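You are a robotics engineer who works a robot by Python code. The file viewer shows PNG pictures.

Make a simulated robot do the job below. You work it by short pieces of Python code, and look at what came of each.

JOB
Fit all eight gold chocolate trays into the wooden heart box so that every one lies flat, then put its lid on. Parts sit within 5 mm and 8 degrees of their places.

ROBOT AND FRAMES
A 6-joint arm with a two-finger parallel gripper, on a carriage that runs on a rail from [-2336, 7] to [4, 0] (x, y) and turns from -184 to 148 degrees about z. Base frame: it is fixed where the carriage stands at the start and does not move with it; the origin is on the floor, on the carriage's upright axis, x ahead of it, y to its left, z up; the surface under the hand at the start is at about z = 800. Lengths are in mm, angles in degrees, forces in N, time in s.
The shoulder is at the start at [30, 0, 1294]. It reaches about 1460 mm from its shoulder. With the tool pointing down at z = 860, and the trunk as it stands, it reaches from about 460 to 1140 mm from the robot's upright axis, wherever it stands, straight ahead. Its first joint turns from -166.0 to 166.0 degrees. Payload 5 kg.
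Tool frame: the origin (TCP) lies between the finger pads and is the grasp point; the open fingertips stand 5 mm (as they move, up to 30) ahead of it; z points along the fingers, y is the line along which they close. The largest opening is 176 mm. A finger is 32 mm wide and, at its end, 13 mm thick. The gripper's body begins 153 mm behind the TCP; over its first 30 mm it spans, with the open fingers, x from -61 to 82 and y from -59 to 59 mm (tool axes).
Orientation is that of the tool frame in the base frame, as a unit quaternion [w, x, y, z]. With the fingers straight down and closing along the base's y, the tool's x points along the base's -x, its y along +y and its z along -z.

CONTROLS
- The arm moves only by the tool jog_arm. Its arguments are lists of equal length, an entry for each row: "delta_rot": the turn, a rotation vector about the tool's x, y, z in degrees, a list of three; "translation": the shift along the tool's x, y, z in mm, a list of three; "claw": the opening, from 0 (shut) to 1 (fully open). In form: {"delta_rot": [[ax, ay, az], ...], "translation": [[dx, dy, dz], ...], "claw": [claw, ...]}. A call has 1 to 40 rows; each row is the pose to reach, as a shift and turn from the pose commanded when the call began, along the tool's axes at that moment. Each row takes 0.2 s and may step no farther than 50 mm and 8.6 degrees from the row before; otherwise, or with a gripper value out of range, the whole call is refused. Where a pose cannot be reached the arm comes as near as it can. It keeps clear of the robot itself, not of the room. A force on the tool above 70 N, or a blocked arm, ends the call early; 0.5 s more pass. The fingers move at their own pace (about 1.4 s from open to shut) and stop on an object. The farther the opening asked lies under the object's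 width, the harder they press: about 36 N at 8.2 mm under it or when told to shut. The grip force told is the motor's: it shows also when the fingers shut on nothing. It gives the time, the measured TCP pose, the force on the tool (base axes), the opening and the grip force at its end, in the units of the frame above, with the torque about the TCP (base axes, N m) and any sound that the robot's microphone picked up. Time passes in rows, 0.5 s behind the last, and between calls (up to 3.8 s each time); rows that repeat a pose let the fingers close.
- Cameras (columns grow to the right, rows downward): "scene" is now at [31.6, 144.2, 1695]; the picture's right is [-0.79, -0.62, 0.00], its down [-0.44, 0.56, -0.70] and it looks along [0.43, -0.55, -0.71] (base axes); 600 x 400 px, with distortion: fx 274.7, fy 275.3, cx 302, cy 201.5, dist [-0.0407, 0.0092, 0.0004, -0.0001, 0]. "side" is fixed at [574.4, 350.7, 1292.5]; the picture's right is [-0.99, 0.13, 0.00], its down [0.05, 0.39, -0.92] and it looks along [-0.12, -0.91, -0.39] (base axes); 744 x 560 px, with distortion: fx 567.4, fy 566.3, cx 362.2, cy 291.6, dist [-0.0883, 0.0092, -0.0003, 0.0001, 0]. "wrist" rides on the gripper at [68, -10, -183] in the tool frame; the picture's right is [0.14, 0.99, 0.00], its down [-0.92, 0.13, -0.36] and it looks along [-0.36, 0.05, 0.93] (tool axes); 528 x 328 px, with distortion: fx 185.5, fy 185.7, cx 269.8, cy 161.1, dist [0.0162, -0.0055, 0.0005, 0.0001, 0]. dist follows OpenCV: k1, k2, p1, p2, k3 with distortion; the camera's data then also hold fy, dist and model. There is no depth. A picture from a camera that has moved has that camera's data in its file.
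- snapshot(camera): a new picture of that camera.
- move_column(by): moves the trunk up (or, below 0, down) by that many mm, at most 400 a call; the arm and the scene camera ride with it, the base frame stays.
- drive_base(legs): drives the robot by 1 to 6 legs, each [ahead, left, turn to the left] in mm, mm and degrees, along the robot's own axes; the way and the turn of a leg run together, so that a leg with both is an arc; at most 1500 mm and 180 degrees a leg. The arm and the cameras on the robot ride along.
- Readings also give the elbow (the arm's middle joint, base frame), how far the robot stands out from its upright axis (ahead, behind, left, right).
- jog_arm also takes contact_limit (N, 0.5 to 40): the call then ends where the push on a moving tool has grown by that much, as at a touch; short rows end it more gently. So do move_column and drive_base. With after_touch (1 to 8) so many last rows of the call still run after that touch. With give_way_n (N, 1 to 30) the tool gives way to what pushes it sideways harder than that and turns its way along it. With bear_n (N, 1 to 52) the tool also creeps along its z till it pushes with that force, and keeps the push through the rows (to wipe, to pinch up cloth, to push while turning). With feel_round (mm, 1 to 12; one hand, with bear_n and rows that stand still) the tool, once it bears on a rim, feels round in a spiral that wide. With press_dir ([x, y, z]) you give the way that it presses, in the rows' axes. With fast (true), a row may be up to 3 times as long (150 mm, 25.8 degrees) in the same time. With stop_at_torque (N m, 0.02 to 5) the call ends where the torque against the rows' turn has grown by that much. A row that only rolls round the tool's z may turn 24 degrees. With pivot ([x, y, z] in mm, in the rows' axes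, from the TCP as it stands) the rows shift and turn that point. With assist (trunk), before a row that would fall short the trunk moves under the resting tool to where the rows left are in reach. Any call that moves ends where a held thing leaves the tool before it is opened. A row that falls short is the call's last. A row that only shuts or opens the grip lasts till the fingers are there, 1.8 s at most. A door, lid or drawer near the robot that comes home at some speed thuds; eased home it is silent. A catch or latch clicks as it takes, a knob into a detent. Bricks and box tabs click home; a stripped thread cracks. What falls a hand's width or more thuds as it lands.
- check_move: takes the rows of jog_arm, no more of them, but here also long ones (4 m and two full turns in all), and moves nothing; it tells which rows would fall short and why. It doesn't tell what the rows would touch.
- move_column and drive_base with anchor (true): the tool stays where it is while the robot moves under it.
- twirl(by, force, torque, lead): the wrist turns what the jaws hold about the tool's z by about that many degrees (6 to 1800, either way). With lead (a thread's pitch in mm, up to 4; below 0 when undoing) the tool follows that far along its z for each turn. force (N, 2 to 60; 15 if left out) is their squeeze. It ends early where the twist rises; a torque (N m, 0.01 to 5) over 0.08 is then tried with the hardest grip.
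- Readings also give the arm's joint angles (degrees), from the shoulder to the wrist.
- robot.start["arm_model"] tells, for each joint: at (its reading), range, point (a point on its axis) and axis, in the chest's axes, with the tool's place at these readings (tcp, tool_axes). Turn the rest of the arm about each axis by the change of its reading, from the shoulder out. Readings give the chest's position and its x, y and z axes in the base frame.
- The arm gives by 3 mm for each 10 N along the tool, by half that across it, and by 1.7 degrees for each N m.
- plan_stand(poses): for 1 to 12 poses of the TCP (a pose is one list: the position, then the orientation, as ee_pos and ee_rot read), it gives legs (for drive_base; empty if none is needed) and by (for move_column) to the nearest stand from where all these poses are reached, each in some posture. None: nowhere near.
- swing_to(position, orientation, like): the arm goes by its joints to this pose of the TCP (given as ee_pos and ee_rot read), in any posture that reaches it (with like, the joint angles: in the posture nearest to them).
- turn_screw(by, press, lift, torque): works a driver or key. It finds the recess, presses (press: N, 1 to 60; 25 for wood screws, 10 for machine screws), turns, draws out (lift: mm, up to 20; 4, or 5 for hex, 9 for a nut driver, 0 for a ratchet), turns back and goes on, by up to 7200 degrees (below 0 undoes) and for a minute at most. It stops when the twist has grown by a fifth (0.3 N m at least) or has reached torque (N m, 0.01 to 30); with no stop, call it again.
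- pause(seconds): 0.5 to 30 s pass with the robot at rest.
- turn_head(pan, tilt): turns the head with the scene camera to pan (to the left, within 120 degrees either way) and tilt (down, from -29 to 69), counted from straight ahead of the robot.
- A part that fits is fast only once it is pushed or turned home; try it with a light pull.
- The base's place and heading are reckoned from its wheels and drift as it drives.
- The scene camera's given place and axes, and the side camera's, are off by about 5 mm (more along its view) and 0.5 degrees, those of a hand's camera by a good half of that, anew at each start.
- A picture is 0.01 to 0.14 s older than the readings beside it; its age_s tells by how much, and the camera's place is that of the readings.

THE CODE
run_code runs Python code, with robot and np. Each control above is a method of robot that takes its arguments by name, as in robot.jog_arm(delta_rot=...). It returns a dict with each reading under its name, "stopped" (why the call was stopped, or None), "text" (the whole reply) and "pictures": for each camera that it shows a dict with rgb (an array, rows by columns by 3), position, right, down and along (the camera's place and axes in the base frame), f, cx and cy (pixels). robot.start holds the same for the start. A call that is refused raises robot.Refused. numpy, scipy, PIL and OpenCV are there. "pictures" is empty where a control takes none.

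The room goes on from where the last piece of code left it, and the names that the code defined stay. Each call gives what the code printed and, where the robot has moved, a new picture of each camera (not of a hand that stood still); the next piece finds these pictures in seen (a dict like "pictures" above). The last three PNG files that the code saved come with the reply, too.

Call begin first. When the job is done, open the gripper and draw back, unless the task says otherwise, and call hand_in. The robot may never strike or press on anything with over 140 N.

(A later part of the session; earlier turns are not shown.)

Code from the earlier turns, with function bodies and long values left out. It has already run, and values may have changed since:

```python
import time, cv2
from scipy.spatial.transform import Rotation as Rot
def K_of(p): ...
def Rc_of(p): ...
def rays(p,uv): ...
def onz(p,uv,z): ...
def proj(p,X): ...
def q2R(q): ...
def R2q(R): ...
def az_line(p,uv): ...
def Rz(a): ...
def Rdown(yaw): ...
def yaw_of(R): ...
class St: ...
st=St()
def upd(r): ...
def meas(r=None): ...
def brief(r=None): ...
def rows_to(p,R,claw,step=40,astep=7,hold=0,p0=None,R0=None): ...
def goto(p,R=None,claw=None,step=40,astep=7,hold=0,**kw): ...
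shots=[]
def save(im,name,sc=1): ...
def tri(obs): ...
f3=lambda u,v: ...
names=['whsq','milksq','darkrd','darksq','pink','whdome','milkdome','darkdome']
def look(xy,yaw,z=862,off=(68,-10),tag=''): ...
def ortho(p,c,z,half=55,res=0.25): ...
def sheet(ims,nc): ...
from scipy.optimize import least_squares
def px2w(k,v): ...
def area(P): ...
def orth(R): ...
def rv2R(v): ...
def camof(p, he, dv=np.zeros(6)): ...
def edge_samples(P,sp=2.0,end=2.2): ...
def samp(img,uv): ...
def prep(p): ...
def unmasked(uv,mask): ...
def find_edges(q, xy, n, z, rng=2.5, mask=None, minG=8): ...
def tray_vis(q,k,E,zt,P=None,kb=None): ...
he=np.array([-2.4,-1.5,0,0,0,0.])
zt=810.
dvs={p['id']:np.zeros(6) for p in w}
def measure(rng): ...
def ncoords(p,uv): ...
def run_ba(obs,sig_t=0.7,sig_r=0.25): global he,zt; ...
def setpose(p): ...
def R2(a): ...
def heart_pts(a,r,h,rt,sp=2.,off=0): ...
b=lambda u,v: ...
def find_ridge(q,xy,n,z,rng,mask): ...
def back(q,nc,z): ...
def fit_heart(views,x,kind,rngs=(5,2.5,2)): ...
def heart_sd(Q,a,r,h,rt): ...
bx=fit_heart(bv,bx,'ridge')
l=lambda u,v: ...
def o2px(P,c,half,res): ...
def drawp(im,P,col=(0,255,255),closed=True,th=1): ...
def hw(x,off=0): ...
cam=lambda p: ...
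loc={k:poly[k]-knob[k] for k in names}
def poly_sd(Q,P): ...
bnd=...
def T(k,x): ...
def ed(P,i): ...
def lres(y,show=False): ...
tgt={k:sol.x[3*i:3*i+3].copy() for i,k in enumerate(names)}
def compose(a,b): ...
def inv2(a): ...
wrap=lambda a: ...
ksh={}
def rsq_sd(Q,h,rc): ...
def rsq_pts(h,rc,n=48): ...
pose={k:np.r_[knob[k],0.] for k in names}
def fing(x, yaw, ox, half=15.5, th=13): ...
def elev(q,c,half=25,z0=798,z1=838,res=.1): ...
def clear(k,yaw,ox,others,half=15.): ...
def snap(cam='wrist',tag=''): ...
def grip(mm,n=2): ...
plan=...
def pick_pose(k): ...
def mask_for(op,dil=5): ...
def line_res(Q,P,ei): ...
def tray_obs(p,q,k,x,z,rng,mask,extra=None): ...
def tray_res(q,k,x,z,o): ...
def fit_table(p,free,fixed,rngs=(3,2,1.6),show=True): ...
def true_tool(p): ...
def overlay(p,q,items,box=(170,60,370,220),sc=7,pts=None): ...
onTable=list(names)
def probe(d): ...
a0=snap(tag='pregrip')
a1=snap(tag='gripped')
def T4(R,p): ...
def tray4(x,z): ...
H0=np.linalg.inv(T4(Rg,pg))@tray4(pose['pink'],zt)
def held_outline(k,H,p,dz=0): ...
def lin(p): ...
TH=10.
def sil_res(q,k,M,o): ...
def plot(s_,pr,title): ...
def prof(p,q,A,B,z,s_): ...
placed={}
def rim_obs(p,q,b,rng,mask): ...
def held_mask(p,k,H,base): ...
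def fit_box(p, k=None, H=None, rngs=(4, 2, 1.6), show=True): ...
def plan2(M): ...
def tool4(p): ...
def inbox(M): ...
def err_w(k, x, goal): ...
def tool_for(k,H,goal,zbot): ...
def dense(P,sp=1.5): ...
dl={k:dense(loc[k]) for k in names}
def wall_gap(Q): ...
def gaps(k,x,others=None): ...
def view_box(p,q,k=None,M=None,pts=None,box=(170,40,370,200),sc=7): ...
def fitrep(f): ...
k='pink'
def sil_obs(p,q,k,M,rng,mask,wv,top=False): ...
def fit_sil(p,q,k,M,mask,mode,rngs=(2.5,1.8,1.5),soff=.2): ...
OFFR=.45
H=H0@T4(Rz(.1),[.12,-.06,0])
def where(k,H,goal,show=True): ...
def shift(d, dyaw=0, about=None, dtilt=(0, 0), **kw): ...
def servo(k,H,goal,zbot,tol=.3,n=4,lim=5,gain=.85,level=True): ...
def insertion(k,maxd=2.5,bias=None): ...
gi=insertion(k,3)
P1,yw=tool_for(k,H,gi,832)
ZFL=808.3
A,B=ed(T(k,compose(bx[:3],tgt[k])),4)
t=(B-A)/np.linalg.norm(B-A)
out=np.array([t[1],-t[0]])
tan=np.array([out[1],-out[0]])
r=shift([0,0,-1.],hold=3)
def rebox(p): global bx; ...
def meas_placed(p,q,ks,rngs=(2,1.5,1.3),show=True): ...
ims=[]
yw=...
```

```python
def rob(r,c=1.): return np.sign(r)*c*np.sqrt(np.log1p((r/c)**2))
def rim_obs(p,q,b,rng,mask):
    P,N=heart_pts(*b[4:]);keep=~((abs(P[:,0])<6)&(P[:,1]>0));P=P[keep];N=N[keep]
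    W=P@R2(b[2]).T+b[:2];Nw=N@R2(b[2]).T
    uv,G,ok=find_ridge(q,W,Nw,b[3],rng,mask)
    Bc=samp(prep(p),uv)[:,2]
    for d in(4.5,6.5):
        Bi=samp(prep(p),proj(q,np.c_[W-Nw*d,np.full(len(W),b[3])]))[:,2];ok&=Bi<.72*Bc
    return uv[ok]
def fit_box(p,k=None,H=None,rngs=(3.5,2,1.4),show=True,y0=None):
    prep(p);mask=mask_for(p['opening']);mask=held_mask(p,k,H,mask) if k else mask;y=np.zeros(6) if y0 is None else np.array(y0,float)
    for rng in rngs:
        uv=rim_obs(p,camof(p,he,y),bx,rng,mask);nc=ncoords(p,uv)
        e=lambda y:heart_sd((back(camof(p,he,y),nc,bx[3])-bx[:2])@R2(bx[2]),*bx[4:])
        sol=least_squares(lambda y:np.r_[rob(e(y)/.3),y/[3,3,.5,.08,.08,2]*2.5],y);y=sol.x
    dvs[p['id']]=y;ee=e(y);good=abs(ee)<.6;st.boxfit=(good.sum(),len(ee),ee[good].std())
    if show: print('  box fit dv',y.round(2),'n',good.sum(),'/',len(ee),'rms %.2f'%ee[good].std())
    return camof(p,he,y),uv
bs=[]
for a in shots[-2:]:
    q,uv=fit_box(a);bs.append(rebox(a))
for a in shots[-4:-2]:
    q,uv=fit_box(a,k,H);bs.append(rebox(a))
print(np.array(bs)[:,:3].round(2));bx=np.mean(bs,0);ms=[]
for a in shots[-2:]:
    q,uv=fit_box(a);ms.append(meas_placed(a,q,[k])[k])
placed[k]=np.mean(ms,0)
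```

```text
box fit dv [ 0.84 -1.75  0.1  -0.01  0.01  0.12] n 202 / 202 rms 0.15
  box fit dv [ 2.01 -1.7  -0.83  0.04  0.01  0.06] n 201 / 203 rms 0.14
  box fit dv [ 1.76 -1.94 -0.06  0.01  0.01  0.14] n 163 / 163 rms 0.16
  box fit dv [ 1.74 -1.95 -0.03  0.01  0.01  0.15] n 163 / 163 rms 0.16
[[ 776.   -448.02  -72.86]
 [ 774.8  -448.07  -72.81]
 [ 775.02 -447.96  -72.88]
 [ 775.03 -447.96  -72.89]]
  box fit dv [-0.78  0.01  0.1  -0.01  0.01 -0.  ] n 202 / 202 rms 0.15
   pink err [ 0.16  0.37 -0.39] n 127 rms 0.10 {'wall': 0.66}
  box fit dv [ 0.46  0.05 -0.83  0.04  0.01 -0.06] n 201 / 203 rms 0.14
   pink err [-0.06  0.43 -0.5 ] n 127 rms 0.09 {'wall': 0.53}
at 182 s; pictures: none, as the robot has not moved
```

```python
TIP=30.9
plan['whsq']=(17.3,0)
def diff_shift(a0,a1,k,M):
    fs=[fit_sil(p,cam(p),k,M,mask_for(33.7)|mask_for(24),'table',soff=.01) for p in(a0,a1)]
    return None if None in fs else (fs[1]['y']-fs[0]['y'])[:3]
def approach(k,hgt):
    global H
    xy,yaw=pick_pose(k)
    if st.cp[2]<900: goto([*st.cp[:2],905],step=20)
    y0=yaw_of(st.cR);y0=y0-360 if y0>115 else y0
    if abs(y0-yaw)>150: goto([*((xy+st.cp[:2])/2),905],(y0+yaw)/2,claw=35/176,step=30)
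    goto([*xy,905],yaw,claw=35/176,step=30,hold=1);goto([*xy,880],yaw,step=15,hold=3)
    oth=[o for o in onTable if o!=k]
    a=snap(tag='pre');q,X=fit_table(a,[k],oth);d=X[k]-pose[k];print(k,'moved by',d.round(2))
    f=fit_sil(a,q,k,tray4(pose[k],zt),mask_for(a['opening']),'table',soff=.5);print('  silhouette',f and fitrep(f))
    st.pre=overlay(a,q,[(T(k,pose[k]),zt,(0,255,255))],(215,95,325,185),7)
    if np.linalg.norm(d[:2])>1.5 or abs(d[2])>2.5 or f is None or f['n']<45 or f['rms']>.6: print('CHECK');save(st.pre,'a.png');return False
    zg=zt+TIP+hgt
    for z in(zg+9,zg,zg):
        pt,Rt=true_tool(a);e=(pt+Rt@[0,0,TIP])[:2]-xy;dz=z-pt[2] if z==zg else z-st.cp[2]
        r=goto([*(st.cp[:2]-e*.9),st.cp[2]+dz],Rz(-.8*wrap(yaw_of(Rt)-yaw))@st.cR,step=6,hold=2,contact_limit=4)
        a=snap(tag='pre');q,X=fit_table(a,[],oth if len(oth)>2 else onTable,show=False);pt,Rt=true_tool(a);e=(pt+Rt@[0,0,TIP])[:2]-xy
        print('  at',e.round(2),'tips above tray %.1f'%(pt[2]-TIP-zt),'yaw err %.2f'%wrap(yaw_of(Rt)-yaw),r['stopped'])
        if r['stopped']: return False
        if z==zg and np.linalg.norm(e)<.6 and abs(pt[2]-zg)<.6: break
    st.a0=a;return True
def take(k,sq=5.3):
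    global H,H0
    a0=st.a0;oth=[o for o in onTable if o!=k]
    for mm in(29,25.5,22): r=grip(mm,3)
    op=r['opening'];r=grip(op-sq,4);brief()
    a1=snap(tag='gripped');dvs[a1['id']]=dvs[a0['id']]
    if len(oth)>2: fit_table(a1,[],oth,show=False)
    M=tray4(pose[k],zt);d=diff_shift(a0,a1,k,M);print('  shift on closing',d.round(2))
    H0=np.linalg.inv(tool4(a1))@M@T4(Rz(d[2]),[d[0],d[1],0]);H=H0;print('  in hand',H0[:3,3].round(2))
    goto(st.cp+[0,0,12],step=4,hold=1);goto([*st.cp[:2],925],step=15,hold=2);brief()
    a2=snap(tag='held');M2=tool4(a2)@H0;W=np.c_[loc[k],np.zeros(len(loc[k]))]@M2[:3,:3].T+M2[:3,3]
    sdp=snap('side');uv=proj(sdp,[W.mean(0)])[0].round().astype(int)
    save(np.hstack([st.pre,overlay(a2,cam(a2),[(W[:,:2],W[:,2],(0,255,255))],(215,105,325,195),7),cv2.resize(sdp['rgb'][uv[1]-45:uv[1]+25,uv[0]-35:uv[0]+35],None,fx=9,fy=9,interpolation=cv2.INTER_CUBIC)]),'a.png')
k='whsq'
if approach(k,8.5): take(k)
```

```text
dv [ 1.02 -0.58  0.33 -0.   -0.05 -0.06] {'milksq': (63, 0.16), 'darkrd': (47, 0.58), 'darksq': (23, 0.69), 'whdome': (10, 0.2), 'whsq': (27, 0.13)}
whsq moved by [0.46 0.07 0.36]
  silhouette [ 0.37 -0.71  1.    1.85] n 18 rms 0.11 sd [0.49 0.65 1.55 0.34]
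CHECK
at 189 s; pictures: scene, wrist, side, a.png
```

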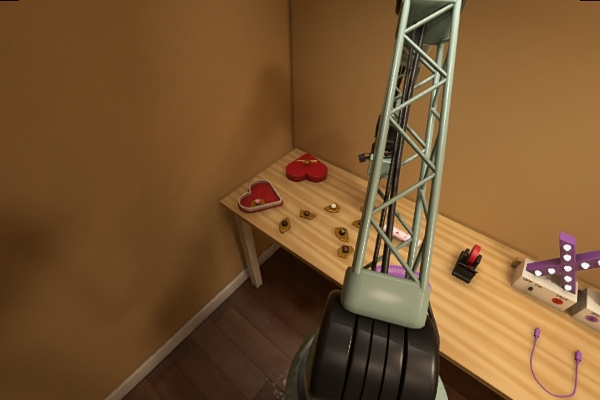

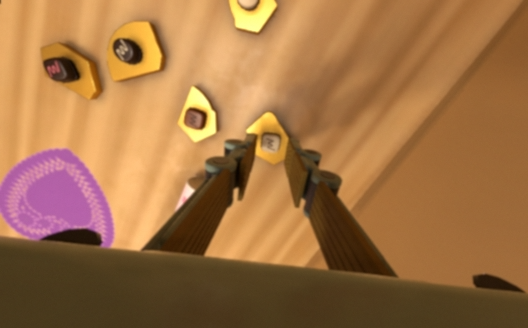

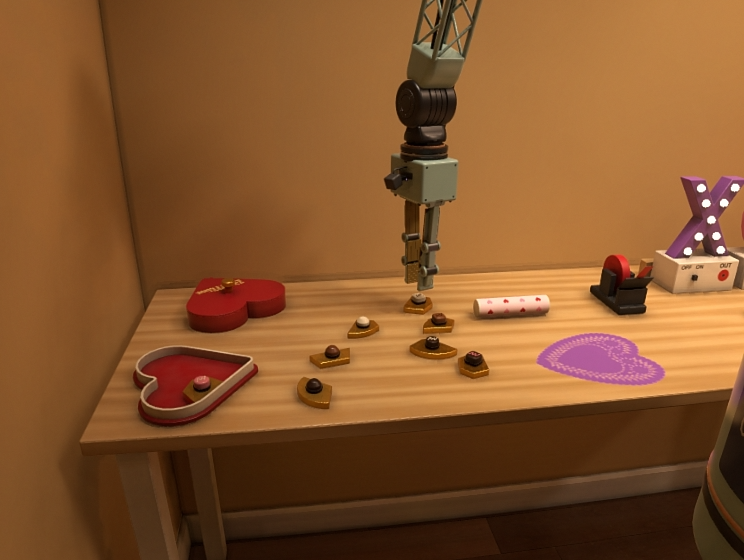

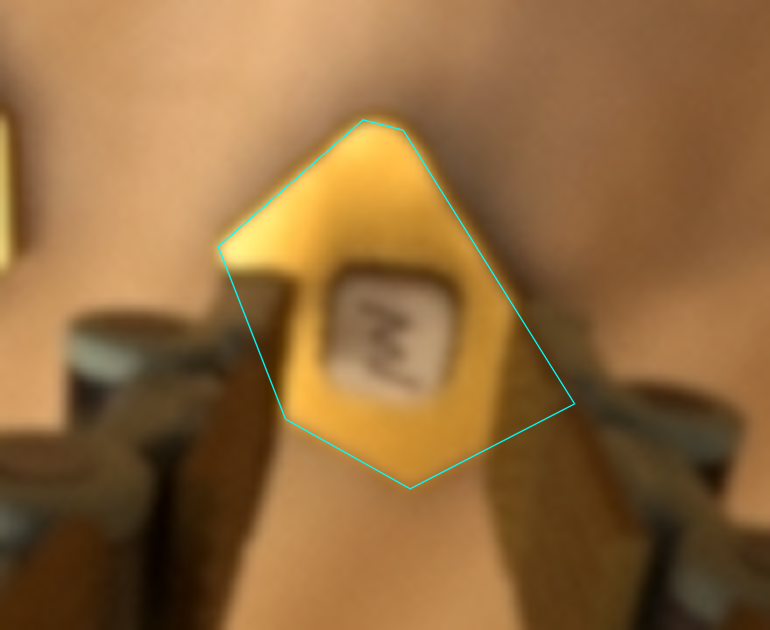

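```python
def diff_shift(a0,a1,k,M):
    # image shift of the tray's edges between two pictures from the same hand pose
    q=cam(a0);mask=mask_for(34.5,7)|mask_for(24,7);E=edge_samples(loc[k],1.2,2);x=plan2(M);xy=E[:,1:3]@R2(x[2]).T+x[:2];n=E[:,3:5]@R2(x[2]).T
    s_=np.arange(-3,3.01,.25);uv=proj(q,np.c_[xy,np.full(len(xy),zt)]);ok=unmasked(uv,mask)&(np.linalg.norm(xy-x[:2],axis=1)>18)
    ok&=unmasked(proj(q,np.c_[xy+2.5*n,np.full(len(xy),zt)]),mask)&unmasked(proj(q,np.c_[xy-2.5*n,np.full(len(xy),zt)]),mask)
    E=E[ok];L=E[:,None,1:3]+E[:,None,3:5]*s_[None,:,None]
    def pr(p,d):
        W=(L.reshape(-1,2)@R2(d[2]).T+d[:2])@R2(x[2]).T+x[:2];v=samp(prep(p),proj(q,np.c_[W,np.full(len(W),zt)])).reshape(len(E),-1,3)
        v=np.log(v.clip(0)+25);return v-v.mean(1,keepdims=True)
    A=pr(a0,np.zeros(3));return least_squares(lambda d:np.r_[(pr(a1,d)-A).ravel()/.03,d*.5],np.zeros(3),loss='soft_l1',diff_step=None,x_scale=1,jac='3-point').x
print(diff_shift(a0,a1,'pink',tray4(pose['pink'],zt)))
def approach(k,hgt):
    xy,yaw=pick_pose(k)
    if np.linalg.norm(st.cp[:2]-xy)>5:
        if st.cp[2]<900: goto([*st.cp[:2],905],step=20)
        y0=yaw_of(st.cR);y0=y0-360 if y0>115 else y0
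        if abs(y0-yaw)>150: goto([*((xy+st.cp[:2])/2),905],(y0+yaw)/2,claw=35/176,step=30)
        goto([*xy,905],yaw,claw=35/176,step=30,hold=1)
    goto([*xy,880],yaw,step=15,hold=3)
    oth=[o for o in onTable if o!=k]
    a=snap(tag='pre');q,X=fit_table(a,[k],oth);d=X[k]-pose[k];print(k,'moved by',d.round(2))
    o=tray_obs(a,q,k,X[k],zt,1.6,mask_for(a['opening']));rms=(tray_res(q,k,X[k],zt,o)/o['w']).std() if o else 9
    st.pre=overlay(a,q,[(T(k,pose[k]),zt,(0,255,255))],(215,95,325,185),7)
    if np.linalg.norm(d[:2])>1.8 or abs(d[2])>2.5 or rms>.5 or len(o['ei'])<12: print('CHECK');save(st.pre,'a.png');return False
    zg=zt+TIP+hgt
    for z in(zg+9,zg,zg,zg):
        pt,Rt=true_tool(a);e=(pt+Rt@[0,0,TIP])[:2]-xy;dz=z-pt[2] if z==zg else z-st.cp[2]
        tl=Rot.from_matrix(Rdown(yaw)@Rt.T).as_rotvec(degrees=True)*.8;tl[abs(tl)<.15]=0;dR=rv2R(tl);c=st.cp+st.cR@[0,0,TIP]
        r=goto(c+dR@(st.cp-c)+[*(-e*.9),dz],dR@st.cR,step=6,hold=2,contact_limit=4)
        a=snap(tag='pre');q,X=fit_table(a,[],oth if len(oth)>2 else onTable,show=False);pt,Rt=true_tool(a);e=(pt+Rt@[0,0,TIP])[:2]-xy
        print('  at',e.round(2),'tips above tray %.1f'%(pt[2]-TIP-zt),'rot err',Rot.from_matrix(Rt@Rdown(yaw).T).as_rotvec(degrees=True).round(2),r['stopped'])
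        if r['stopped']: return False
        if z==zg and np.linalg.norm(e)<.6 and abs(pt[2]-zg)<.6: break
    st.a0=a;return True
if approach(k,8.5): take(k)
```

```text
[ 0.28500653 -0.31801581 -0.08261069]
dv [ 1.16 -0.53  0.01 -0.06 -0.02 -0.04] {'milksq': (63, 0.12), 'darkrd': (46, 0.65), 'darksq': (23, 0.71), 'whdome': (10, 0.17), 'whsq': (27, 0.2)}
whsq moved by [0.61 0.06 0.7 ]
  at [-0.74 -0.57] tips above tray 16.2 rot err [-0.16 -0.21  0.02] None
  at [ 1.11 -0.84] tips above tray 9.1 rot err [-0.4   0.19  0.06] None
  at [0.47 0.2 ] tips above tray 7.7 rot err [-0.04 -0.16  0.05] None
  at [-0.71  0.44] tips above tray 9.5 rot err [-0.2  -0.17  0.09] None
pos [ 320.6 -702.1  849.7] yaw -160.55 tilt 0.16 F [-0.3, -1.0, 0.6] M [0.03, -0.03, 0.0] open 23.3 grip 19.0 stop None
  shift on closing [-0.23  0.54  0.19]
  in hand [ 0.14 -0.29 40.07]
pos [ 319.6 -702.6  924.7] yaw -160.55 tilt 0.36 F [0.2, 0.1, -0.2] M [0.0, -0.03, 0.0] open 23.3 grip 19.3 stop None
at 201 s; pictures: scene, wrist, side
```

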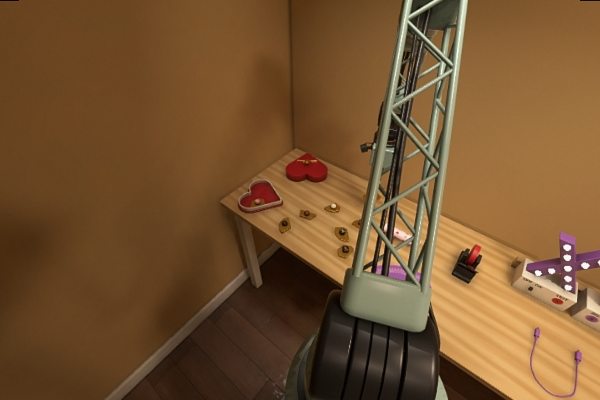

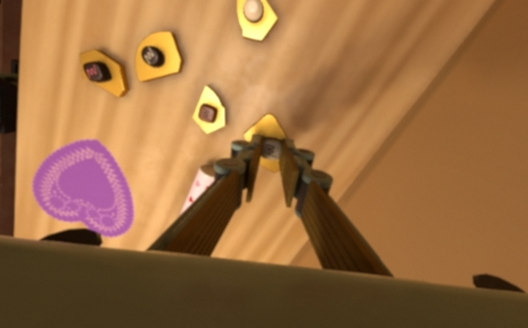

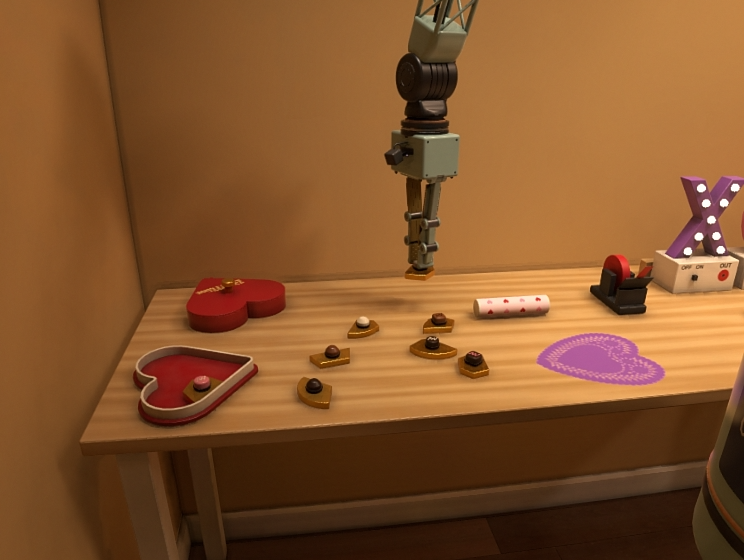

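View /workdir/runs/start0/a.png

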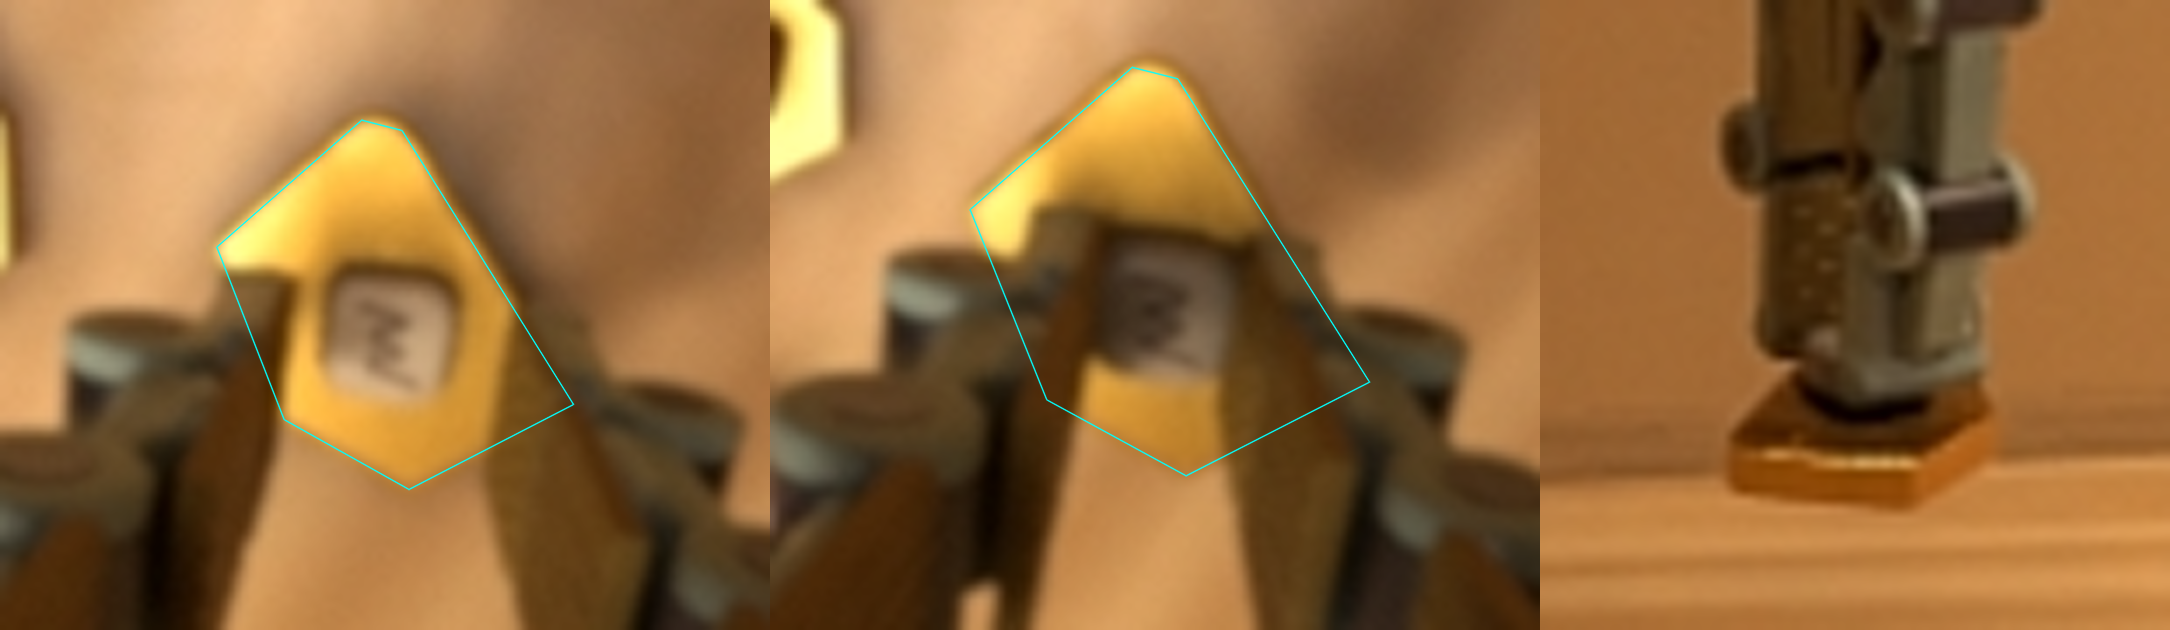

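```python
def carry(xy,yaw,z=925):
    y0=yaw_of(st.cR);y0=y0-360 if y0>115 else y0
    if abs(y0-yaw)>150: goto([*((np.array(xy)+st.cp[:2])/2),z],(y0+yaw)/2,step=25,astep=5)
    goto([*xy,z],yaw,step=25,astep=5,hold=3)
def red_check(k,xy,z,zb):
    global H
    _,yw=tool_for(k,H,tgt[k],870);yw=plan[k][0]+wrap(yw-plan[k][0])
    f=(z-H[2,3]-zb)/(183+H[2,3]);p=np.array(xy)+(Rdown(yw)@[68*f-H[0,3],-10*f,0])[:2]
    carry(p,yw)
    if z<925: goto([*p,z],yw,step=15,hold=3)
    a=snap(tag='red');q=cam(a);f=fit_sil(a,q,k,tool4(a)@H,mask_for(a['opening']),'red');print('  red check',fitrep(f))
    W=np.c_[loc[k],np.zeros(len(loc[k]))]@f['M'][:3,:3].T+f['M'][:3,3]
    st.red=overlay(a,q,[(W[:,:2],W[:,2],(0,255,255))],(215,105,325,195),7,f['o']['uv']);return f['y'][:3]
d=red_check(k,(770,-490),892,808);save(st.red,'a.png');brief()
```

```text
red check [ 0.15 -0.1  -0.52  0.66] n 73 rms 0.15 sd [0.18 0.26 0.77 0.18]
pos [ 757.9 -496.4  892.4] yaw 17.02 tilt 0.36 F [0.4, 0.4, 0.0] M [0.0, 0.02, -0.01] open 23.3 grip 18.9 stop None
at 211 s; pictures: scene, wrist, side, a.png
```

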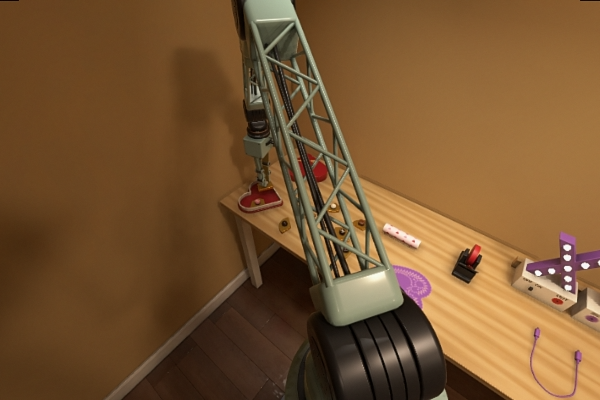

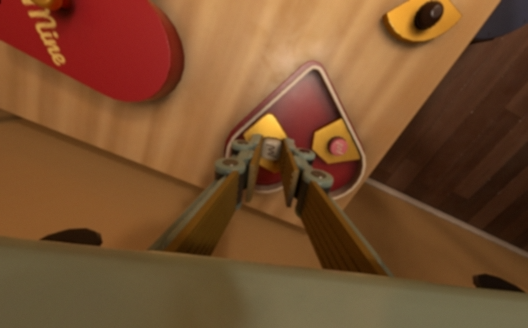

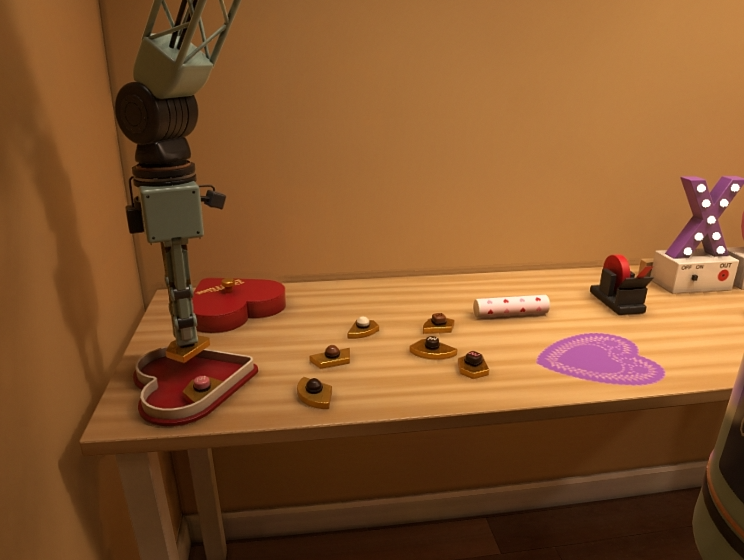

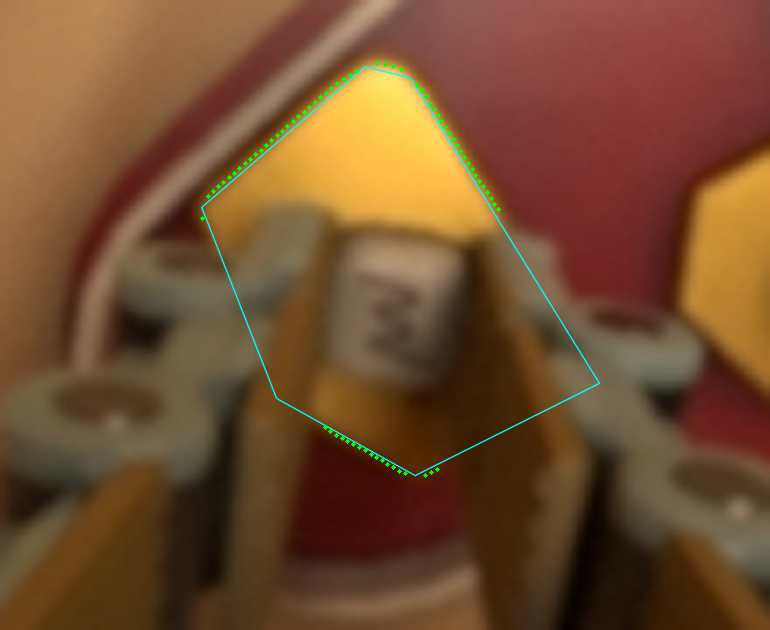

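```python
H=H0@T4(Rz(d[2]*.3),[d[0]*.5,d[1]*.5,0])
def lower(k,gi,tol=.5):
    P1,yw=tool_for(k,H,gi,843);yw=plan[k][0]+wrap(yw-plan[k][0])
    goto([P1[0],P1[1],max(st.cp[2],P1[2])],yw,step=12,hold=1);goto(P1,yw,step=10,hold=2)
    e,z=where(k,H,gi);shift([-e[0],-e[1],829-z],-e[2],step=5,contact_limit=4)
    if st.last['stopped'] or not servo(k,H,gi,829,tol=tol,n=3): print('stopped high');return False
    r=shift([0,0,-8],contact_limit=3)
    if r['stopped']: print('STOP at rim');where(k,H,gi);return False
    if not servo(k,H,gi,821,tol=tol,n=2,level=False): return False
    r=shift([0,0,811-(st.M[2,3]-TH)],step=1.5,contact_limit=3);where(k,H,gi)
    if r['stopped']: print('STOP going in');return False
    return True
gi=insertion(k,3);print(gi-tgt[k],gaps(k,gi),'at target',gaps(k,tgt[k]))
if lower(k,gi):
    servo(k,H,(gi*.3+tgt[k]*.7),810.3,tol=.5,n=1,level=False)
    servo(k,H,tgt[k],810.3,tol=.35,n=3,level=False)
save(view_box(st.a,st.q,k,st.M,box=(190,90,370,230)),'a.png')
```

```text
[0.5  1.25 0.  ] {'wall': 1.22, 'pink': 1.24} at target {'wall': 0.29, 'pink': 1.93}
  err [0.19 0.3  0.28] zbot 841.5 tilt [-0.24 -0.24] gaps {'wall': 1.52, 'pink': 0.83} dv [ 1.1  0.4 -0. ] n 91 F [0.6, 0.4, -0.5]
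  err [ 1.15 -0.05 -0.3 ] zbot 829.5 tilt [-0.37 -0.27] gaps {'wall': 1.94, 'pink': 0.68} dv [ 1.4  1.6 -0.1] n 82 F [0.6, -0.4, 0.0]
  err [ 0.92 -0.07  0.23] zbot 829.9 tilt [0.07 0.09] gaps {'wall': 1.73, 'pink': 0.72} dv [ 2.1  1.  -0.1] n 98 F [-0.3, 0.2, -0.3]
  err [ 0.12 -0.79 -0.18] zbot 829.8 tilt [0.11 0.06] gaps {'wall': 0.75, 'pink': 1.85} dv [1.1 1.2 0. ] n 83 F [0.5, 0.1, 0.2]
  err [-1.19  0.41 -0.18] zbot 828.8 tilt [0.12 0.05] gaps {'wall': 0.62, 'pink': 1.63} dv [0.9 0.8 0.1] n 82 F [0.2, 0.6, -1.0]
  err [-0.6   0.47 -0.27] zbot 819.5 tilt [ 0.02 -0.01] gaps {'wall': 1.12, 'pink': 1.27} dv [ 0.8  1.9 -0. ] n 85 F [0.9, -1.0, 0.4]
  err [0.17 0.97 0.37] zbot 821.8 tilt [0.09 0.14] gaps {'wall': 1.79, 'pink': 0.27} dv [2.  1.1 0.1] n 91 F [-0.2, 1.1, -0.5]
  err [-0.62 -0.37 -0.21] zbot 821.1 tilt [ 0.1  -0.01] gaps {'wall': 0.54, 'pink': 1.95} dv [ 0.8  1.3 -0.1] n 85 F [-0.1, -1.0, -0.2]
  err [-0.08 -0.4  -0.19] zbot 811.2 tilt [0.09 0.07] gaps {'wall': 0.91, 'pink': 1.66} dv [ 1.8  1.  -0.1] n 82 F [1.1, -0.2, -0.2]
  err [ 0.84 -0.46 -0.19] zbot 811.2 tilt [0.09 0.07] gaps {'wall': 0.9, 'pink': 1.66} dv [ 1.7  1.  -0.1] n 85 F [1.1, -0.2, -0.2]
  err [ 0.23  0.32 -0.2 ] zbot 810.2 tilt [0.06 0.04] gaps {'wall': 0.98, 'pink': 1.37} dv [ 0.1  1.5 -0. ] n 90 F [0.3, 0.4, 0.7]
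  err [ 0.63  0.26 -0.18] zbot 810.2 tilt [0.06 0.04] gaps {'wall': 0.96, 'pink': 1.39} dv [ 0.1  1.5 -0. ] n 87 F [0.3, 0.4, 0.7]
  err [-0.22 -0.22  0.32] zbot 810.4 tilt [ 0.14 -0.03] gaps {'wall': -0.04, 'pink': 2.16} dv [ 0.3  0.9 -0. ] n 87 F [1.2, 0.0, -0.7]
at 223 s; pictures: scene, wrist, side, a.png
```

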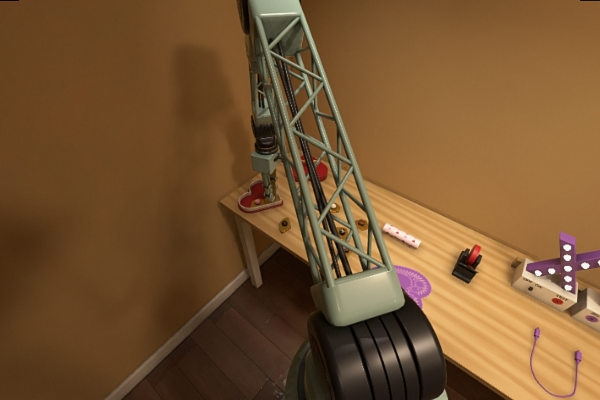

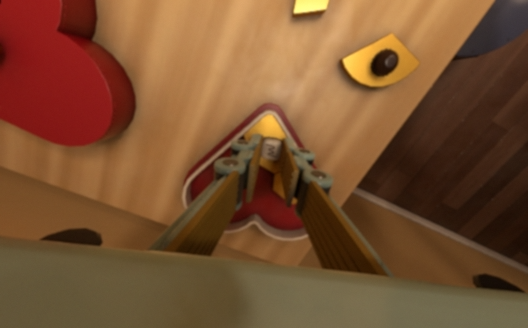

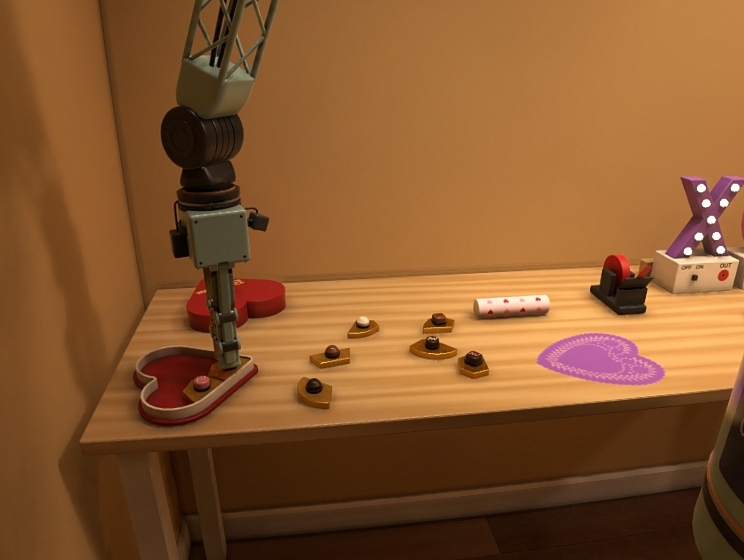

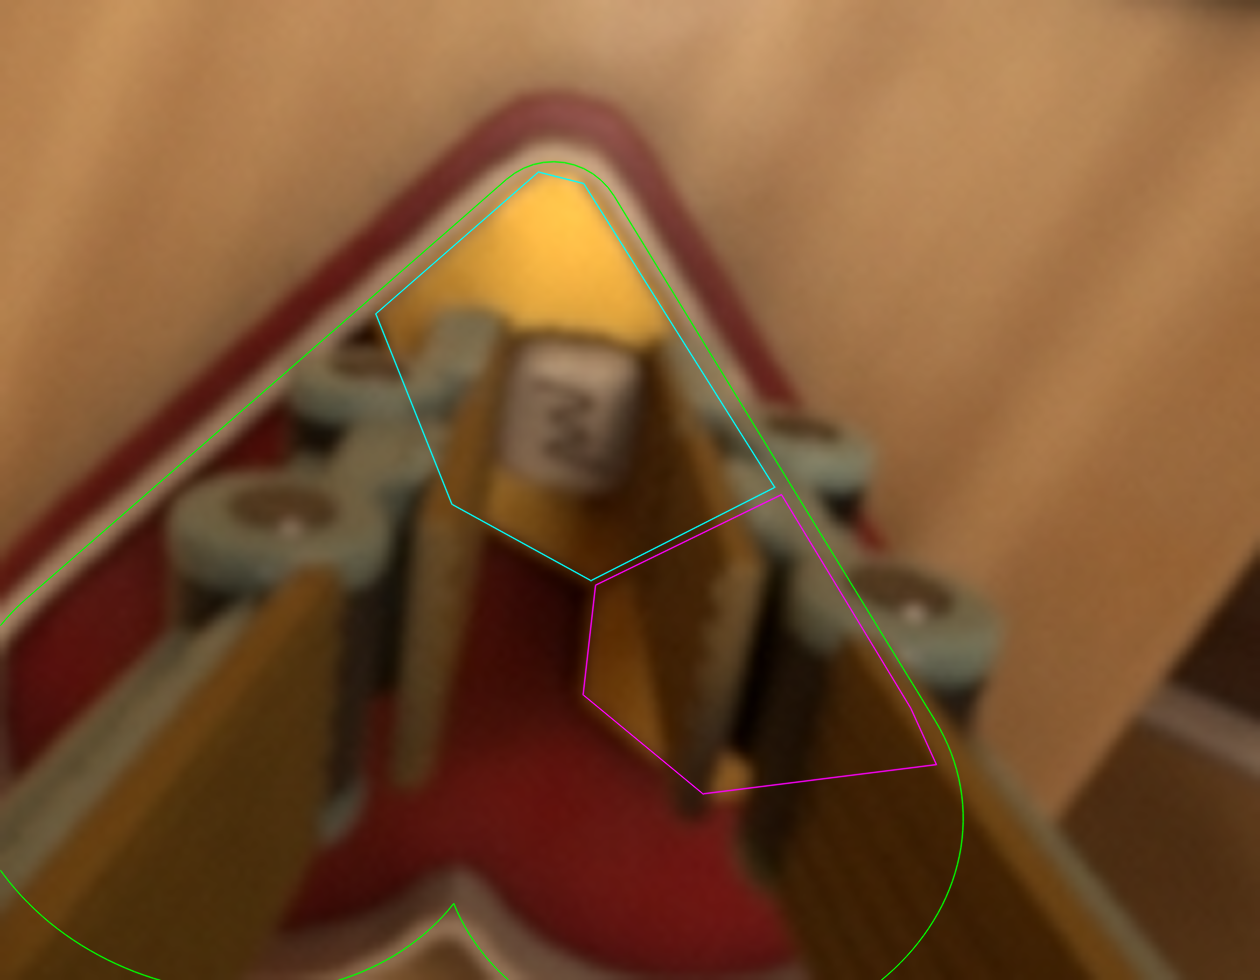

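```python
def wall_pts(k):
    es=bnd.get(k)
    if es is None: return dl[k]
    P=loc[k];out=[ed(P,i)[0]*(1-f)+ed(P,i)[1]*f for i in es for f in((.2,.8) if np.linalg.norm(np.subtract(*ed(P,i)))<30 else (.08,.5,.92))]
    a,b=ed(P,es[0]);c,d_=ed(P,es[-1]);return np.array(out+[a*.93+b*.07,d_*.93+c*.07])
wp={k_:wall_pts(k_) for k_ in names}
def gaps(k,x,others=None):
    others=placed if others is None else others;Pk=T(k,x);g={'wall':wall_gap(wp[k]@R2(x[2]).T+x[:2]).min()}
    for o,y in others.items():
        if o==k: continue
        Po=T(o,y);d=min(poly_sd(Pk,Po).min(),poly_sd(Po,Pk).min())
        if d<8: g[o]=d
    return {a:round(float(b),2) for a,b in g.items()}
print({k_:gaps(k_,tgt[k_],{})['wall'] for k_ in names})
def set_down(k,op=5.5):
    for i in range(5):
        z=st.M[2,3]-TH;r=shift([0,0,-float(np.clip(z-808.6,.6,1.5))],hold=4);F=np.array(r['mean force']);where(k,H,tgt[k]);print('    F',F)
        if F[2]>1.2: break
    if st.M[2,3]-TH>810.3: print('NOT DOWN');return False
    placed[k]=st.x.copy();grip(st.last['opening']+op,4);brief()
    r=goto(st.cp+[0,0,18],step=3,hold=1,contact_limit=5)
    if r['stopped']: print('STOP rising');return False
    goto([st.cp[0],st.cp[1],905],step=15)
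    if k in onTable: onTable.remove(k)
    return True
def survey(views,ks=None):
    global bx
    ks=list(placed) if ks is None else ks;ms={k:[] for k in ks};ims=[];bs=[]
    for xy,yw in views:
        a=look(xy,yw,z=895,off=(45,-10),tag='check');q,uv=fit_box(a);m=meas_placed(a,q,ks,show=False);bs.append(rebox(a))
        for k in m: ms[k].append(m[k])
        ims.append((a,q))
    for k in ks:
        if ms[k]: placed[k]=np.mean(ms[k],0)
    for k in ks: print('  ',k,'err',err_w(k,placed[k],tgt[k]).round(2),'spread',np.ptp(ms[k],axis=0).round(2),gaps(k,placed[k]))
    out=[]
    for a,q in ims[:2]:
        im=ortho(q,bx[:2]+R2(bx[2])@[0,-30],ZFL+TH,half=115,res=.24)
        c=bx[:2]+R2(bx[2])@[0,-30]
        for o,y in placed.items(): drawp(im,o2px(T(o,compose(bx[:3],y)),c,115,.24),(0,0,255))
        out.append(im)
    save(np.hstack(out),'b.png');bx=np.mean(bs,0);print('box',bx[:3].round(2))
if set_down(k): survey([((715,-450),0),((725,-450),-40)])
```

```text
{'whsq': 0.91, 'milksq': 0.76, 'darkrd': 0.51, 'darksq': 34.88, 'pink': 0.79, 'whdome': 0.72, 'milkdome': 1.18, 'darkdome': 0.77}
  err [ 0.16 -0.3   0.34] zbot 808.7 tilt [0.11 0.02] gaps {'wall': 0.88, 'pink': 2.0} dv [1.3 1.2 0. ] n 88 F [-0.1, 0.5, 0.2]
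    F [ 0.01  0.33 -0.34]
  err [ 0.07 -0.35  0.36] zbot 808.3 tilt [ 0.03 -0.04] gaps {'wall': 0.77, 'pink': 2.09} dv [1.3 1.4 0. ] n 85 F [0.4, -0.1, 1.7]
    F [0.44 0.09 1.25]
pos [ 690.3 -468.4  858. ] yaw 17.49 tilt 0.26 F [-0.5, -0.1, -0.2] M [0.01, 0.0, -0.01] open 28.3 grip 0.0 stop None
  box fit dv [ 0.91  0.67 -0.15  0.02  0.01 -0.09] n 151 / 151 rms 0.19
  box fit dv [-0.3   1.02  0.14  0.01  0.01 -0.03] n 147 / 147 rms 0.19
   pink err [0.48 1.06 0.65] spread [1.04 0.35 2.11] {'wall': -0.0, 'whsq': 3.74}
   whsq err [-0.57 -0.65  0.28] spread [0.32 0.19 0.02] {'wall': 0.07, 'pink': 3.74}
box [ 774.91 -448.84  -72.8 ]
at 233 s; pictures: scene, wrist, side, b.png
```

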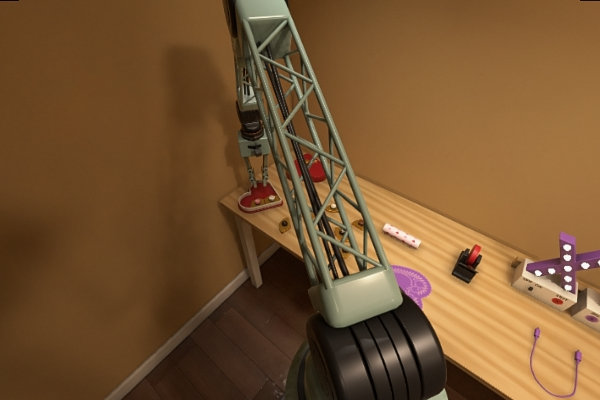

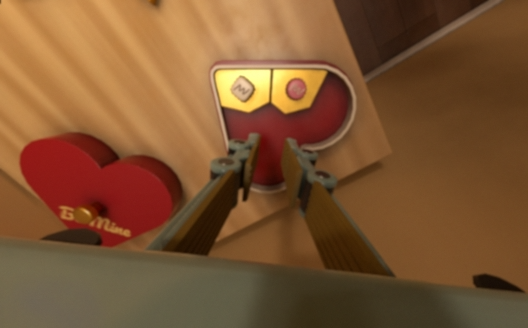

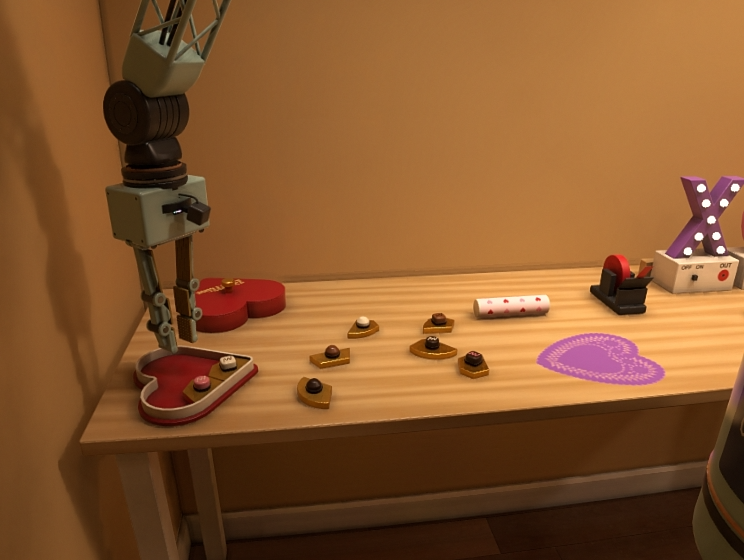

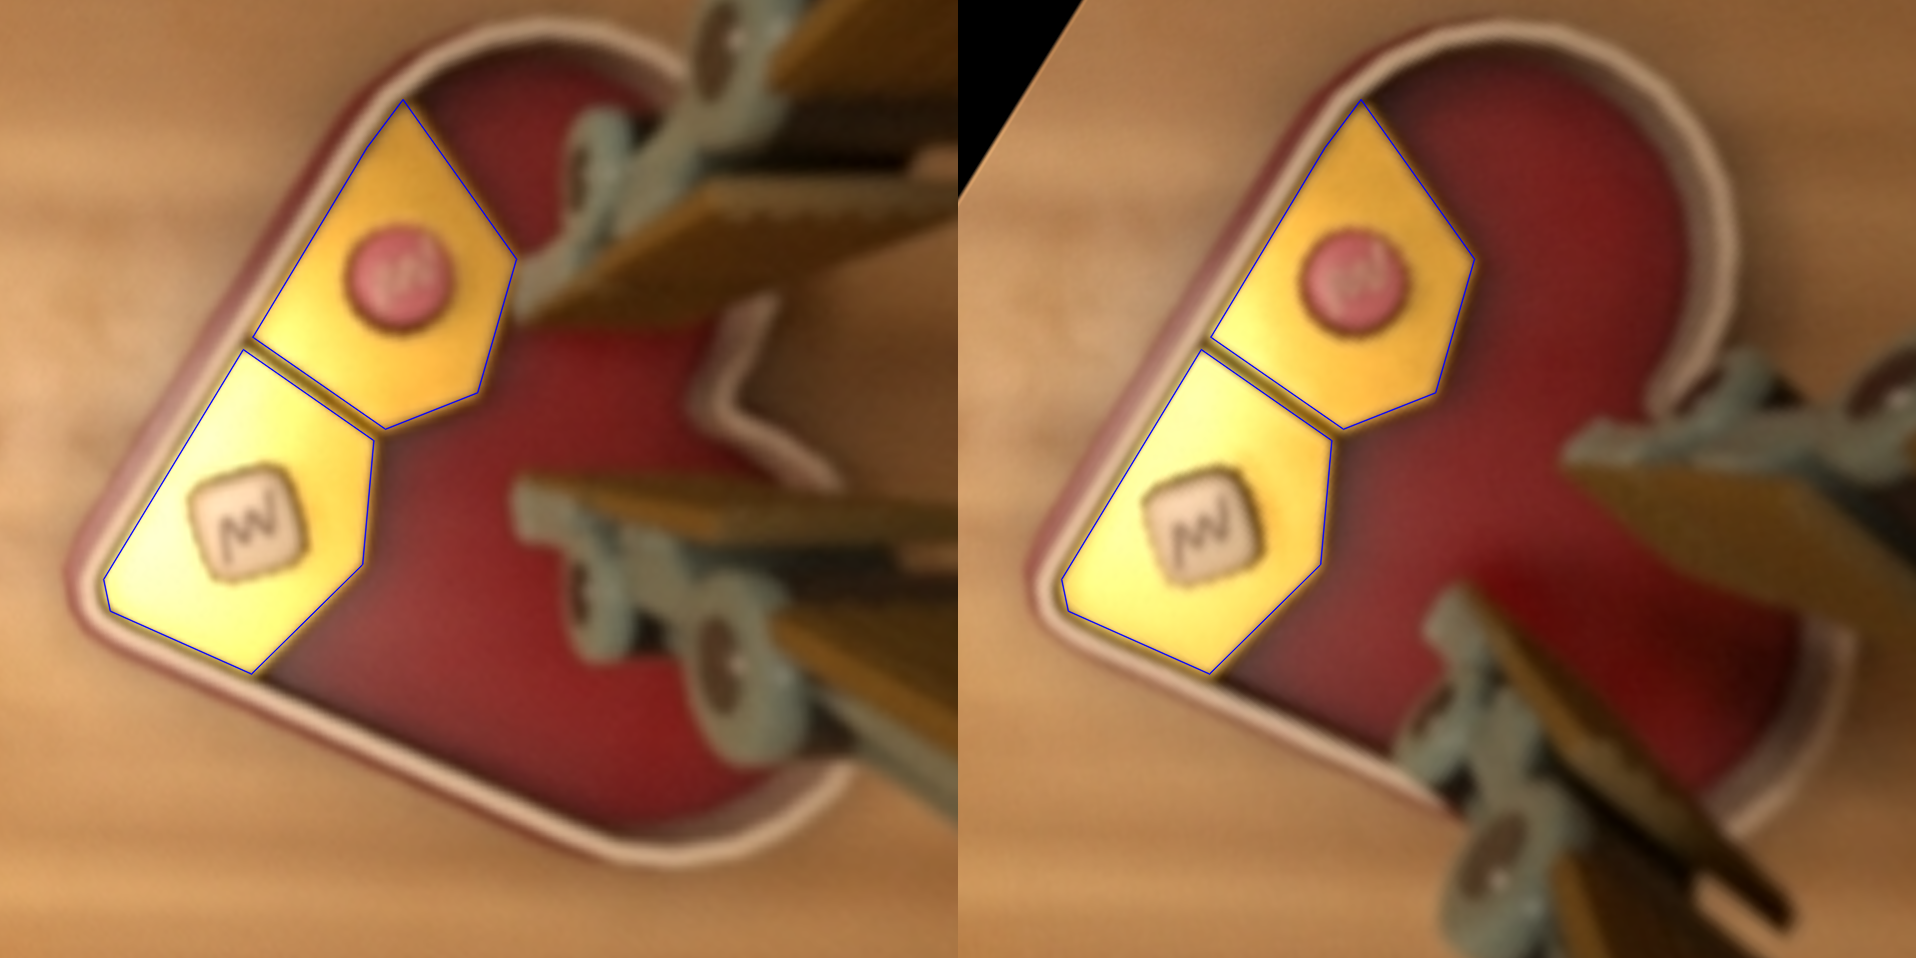

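```python
def meas_placed(p,q,ks,show=True,rngs=(2,1.5)):
    out={};mask=mask_for(p['opening'],7);z=ZFL+TH;C=q['position']
    for k in ks:
        x=compose(bx[:3],placed[k]);x0=x.copy();y=np.r_[x,OFFR,0]
        if np.linalg.norm(C[:2]-x[:2])>90: continue
        for rng in rngs:
            M=tray4(y,z);o=sil_obs(p,q,k,M,rng,mask,(0,-1,.5),True)
            if o is not None:
                Q=back(q,o['nc'],z);A=loc[k][o['ei']];t=loc[k][(o['ei']+1)%len(loc[k])]-A;t/=np.linalg.norm(t,axis=1,keepdims=True)
                Qb=(Q+np.c_[t[:,1],-t[:,0]]@R2(y[2]).T*5-bx[:2])@R2(bx[2]);ok=heart_sd(Qb,*bx[4:])<-3
                for o_,y_ in placed.items():
                    if o_!=k: ok&=poly_sd(Qb,T(o_,y_))>0
                o={a:b[ok] for a,b in o.items()} if ok.sum()>3 else None
            P,N=rsq_pts(*ksh[k][1:]);Rk=R2(y[2]+ksh[k][0]);W=P@Rk.T+y[:2];Nw=N@Rk.T
            uv,G,ok,sc=find_edges(q,W,Nw,z+5,1.6,mask);side=((C[:2]-y[:2])*Nw).sum(1)
            ok&=(side>(-60 if 'dome' in k else -30))&(side<60);nck=ncoords(p,uv[ok]) if ok.sum()>3 else None
            def res(y):
                r=[(y[:3]-x0)*[.7,.7,.5],[(y[3]-OFFR)/.2*2,y[4]/.3*2]]
                if o is not None: r.append(rob((sil_res(q,k,tray4(y,z),o)-y[3])*o['w'],1.5))
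                if nck is not None: r.append(rob((rsq_sd((back(q,nck,z+5)-y[:2])@R2(y[2]+ksh[k][0]),*ksh[k][1:])-y[4])/.45,1.5))
                return np.concatenate(r)
            y=least_squares(res,y).x
        v=compose(inv2(bx[:3]),y[:3]);v[2]=tgt[k][2]+wrap(v[2]-tgt[k][2]);out[k]=v
        if show: print('    ',k,err_w(k,v,tgt[k]).round(2),y[3:].round(2),0 if o is None else len(o['ei']),0 if nck is None else len(nck))
    return out
def survey(views,ks=None,show=False):
    global bx
    ks=list(placed) if ks is None else ks;ms={k:[] for k in ks};ims=[];bs=[]
    if st.claw<1: goto([760,-455,905],claw=1,hold=2);grip(176,3)
    for xy,yw in views:
        a=look(xy,yw,z=872,off=(68,-10),tag='check');q,uv=fit_box(a);m=meas_placed(a,q,ks,show=show);bs.append(rebox(a))
        for k in m: ms[k].append(m[k])
        ims.append((a,q))
    for k in ks:
        if ms[k]: placed[k]=np.mean(ms[k],0)
    for k in ks:
        if ms[k]: print('  ',k,'err',err_w(k,placed[k],tgt[k]).round(2),'spread',np.ptp(ms[k],axis=0).round(2),len(ms[k]),gaps(k,placed[k]))
    out=[];c=bx[:2]+R2(bx[2])@[0,-30]
    for a,q in ims[:2]:
        im=ortho(q,c,ZFL+TH,half=115,res=.24)
        if not out:
            for o,y in placed.items(): drawp(im,o2px(T(o,compose(bx[:3],y)),c,115,.24),(0,0,255))
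        out.append(im)
    save(np.hstack(out),'b.png');bx=np.mean(bs,0);print('box',bx[:3].round(2))
placed['pink']=tgt['pink'].copy();placed['whsq']=tgt['whsq'].copy()
survey([((715,-445),0),((725,-420),0),((700,-465),-30)],show=True)
```

```text
box fit dv [-0.53 -0.59 -0.37  0.01  0.   -0.01] n 196 / 196 rms 0.20
     pink [-0.06  0.96 -0.37] [0.44 0.12] 79 39
     whsq [-1.38 -0.92  0.51] [ 0.52 -0.09] 49 38
  box fit dv [-0.08 -0.01 -0.    0.    0.    0.04] n 204 / 204 rms 0.16
     pink [-0.13  0.55 -0.42] [ 0.39 -0.13] 79 48
     whsq [-1.46 -1.43  0.01] [ 0.52 -0.17] 49 28
  box fit dv [ 0.48 -0.38  0.16  0.02  0.01  0.08] n 199 / 199 rms 0.18
     pink [ 0.29  1.14 -0.34] [0.45 0.17] 79 30
     whsq [-0.85 -0.55  0.43] [ 0.46 -0.06] 50 48
   pink err [ 0.03  0.89 -0.37] spread [0.44 0.58 0.08] 3 {'wall': 0.37, 'whsq': 3.76}
   whsq err [-1.23 -0.97  0.31] spread [0.66 0.84 0.5 ] 3 {'wall': -0.65, 'pink': 3.76}
box [ 774.96 -448.51  -72.84]
at 240 s; pictures: scene, wrist, side, b.png
```

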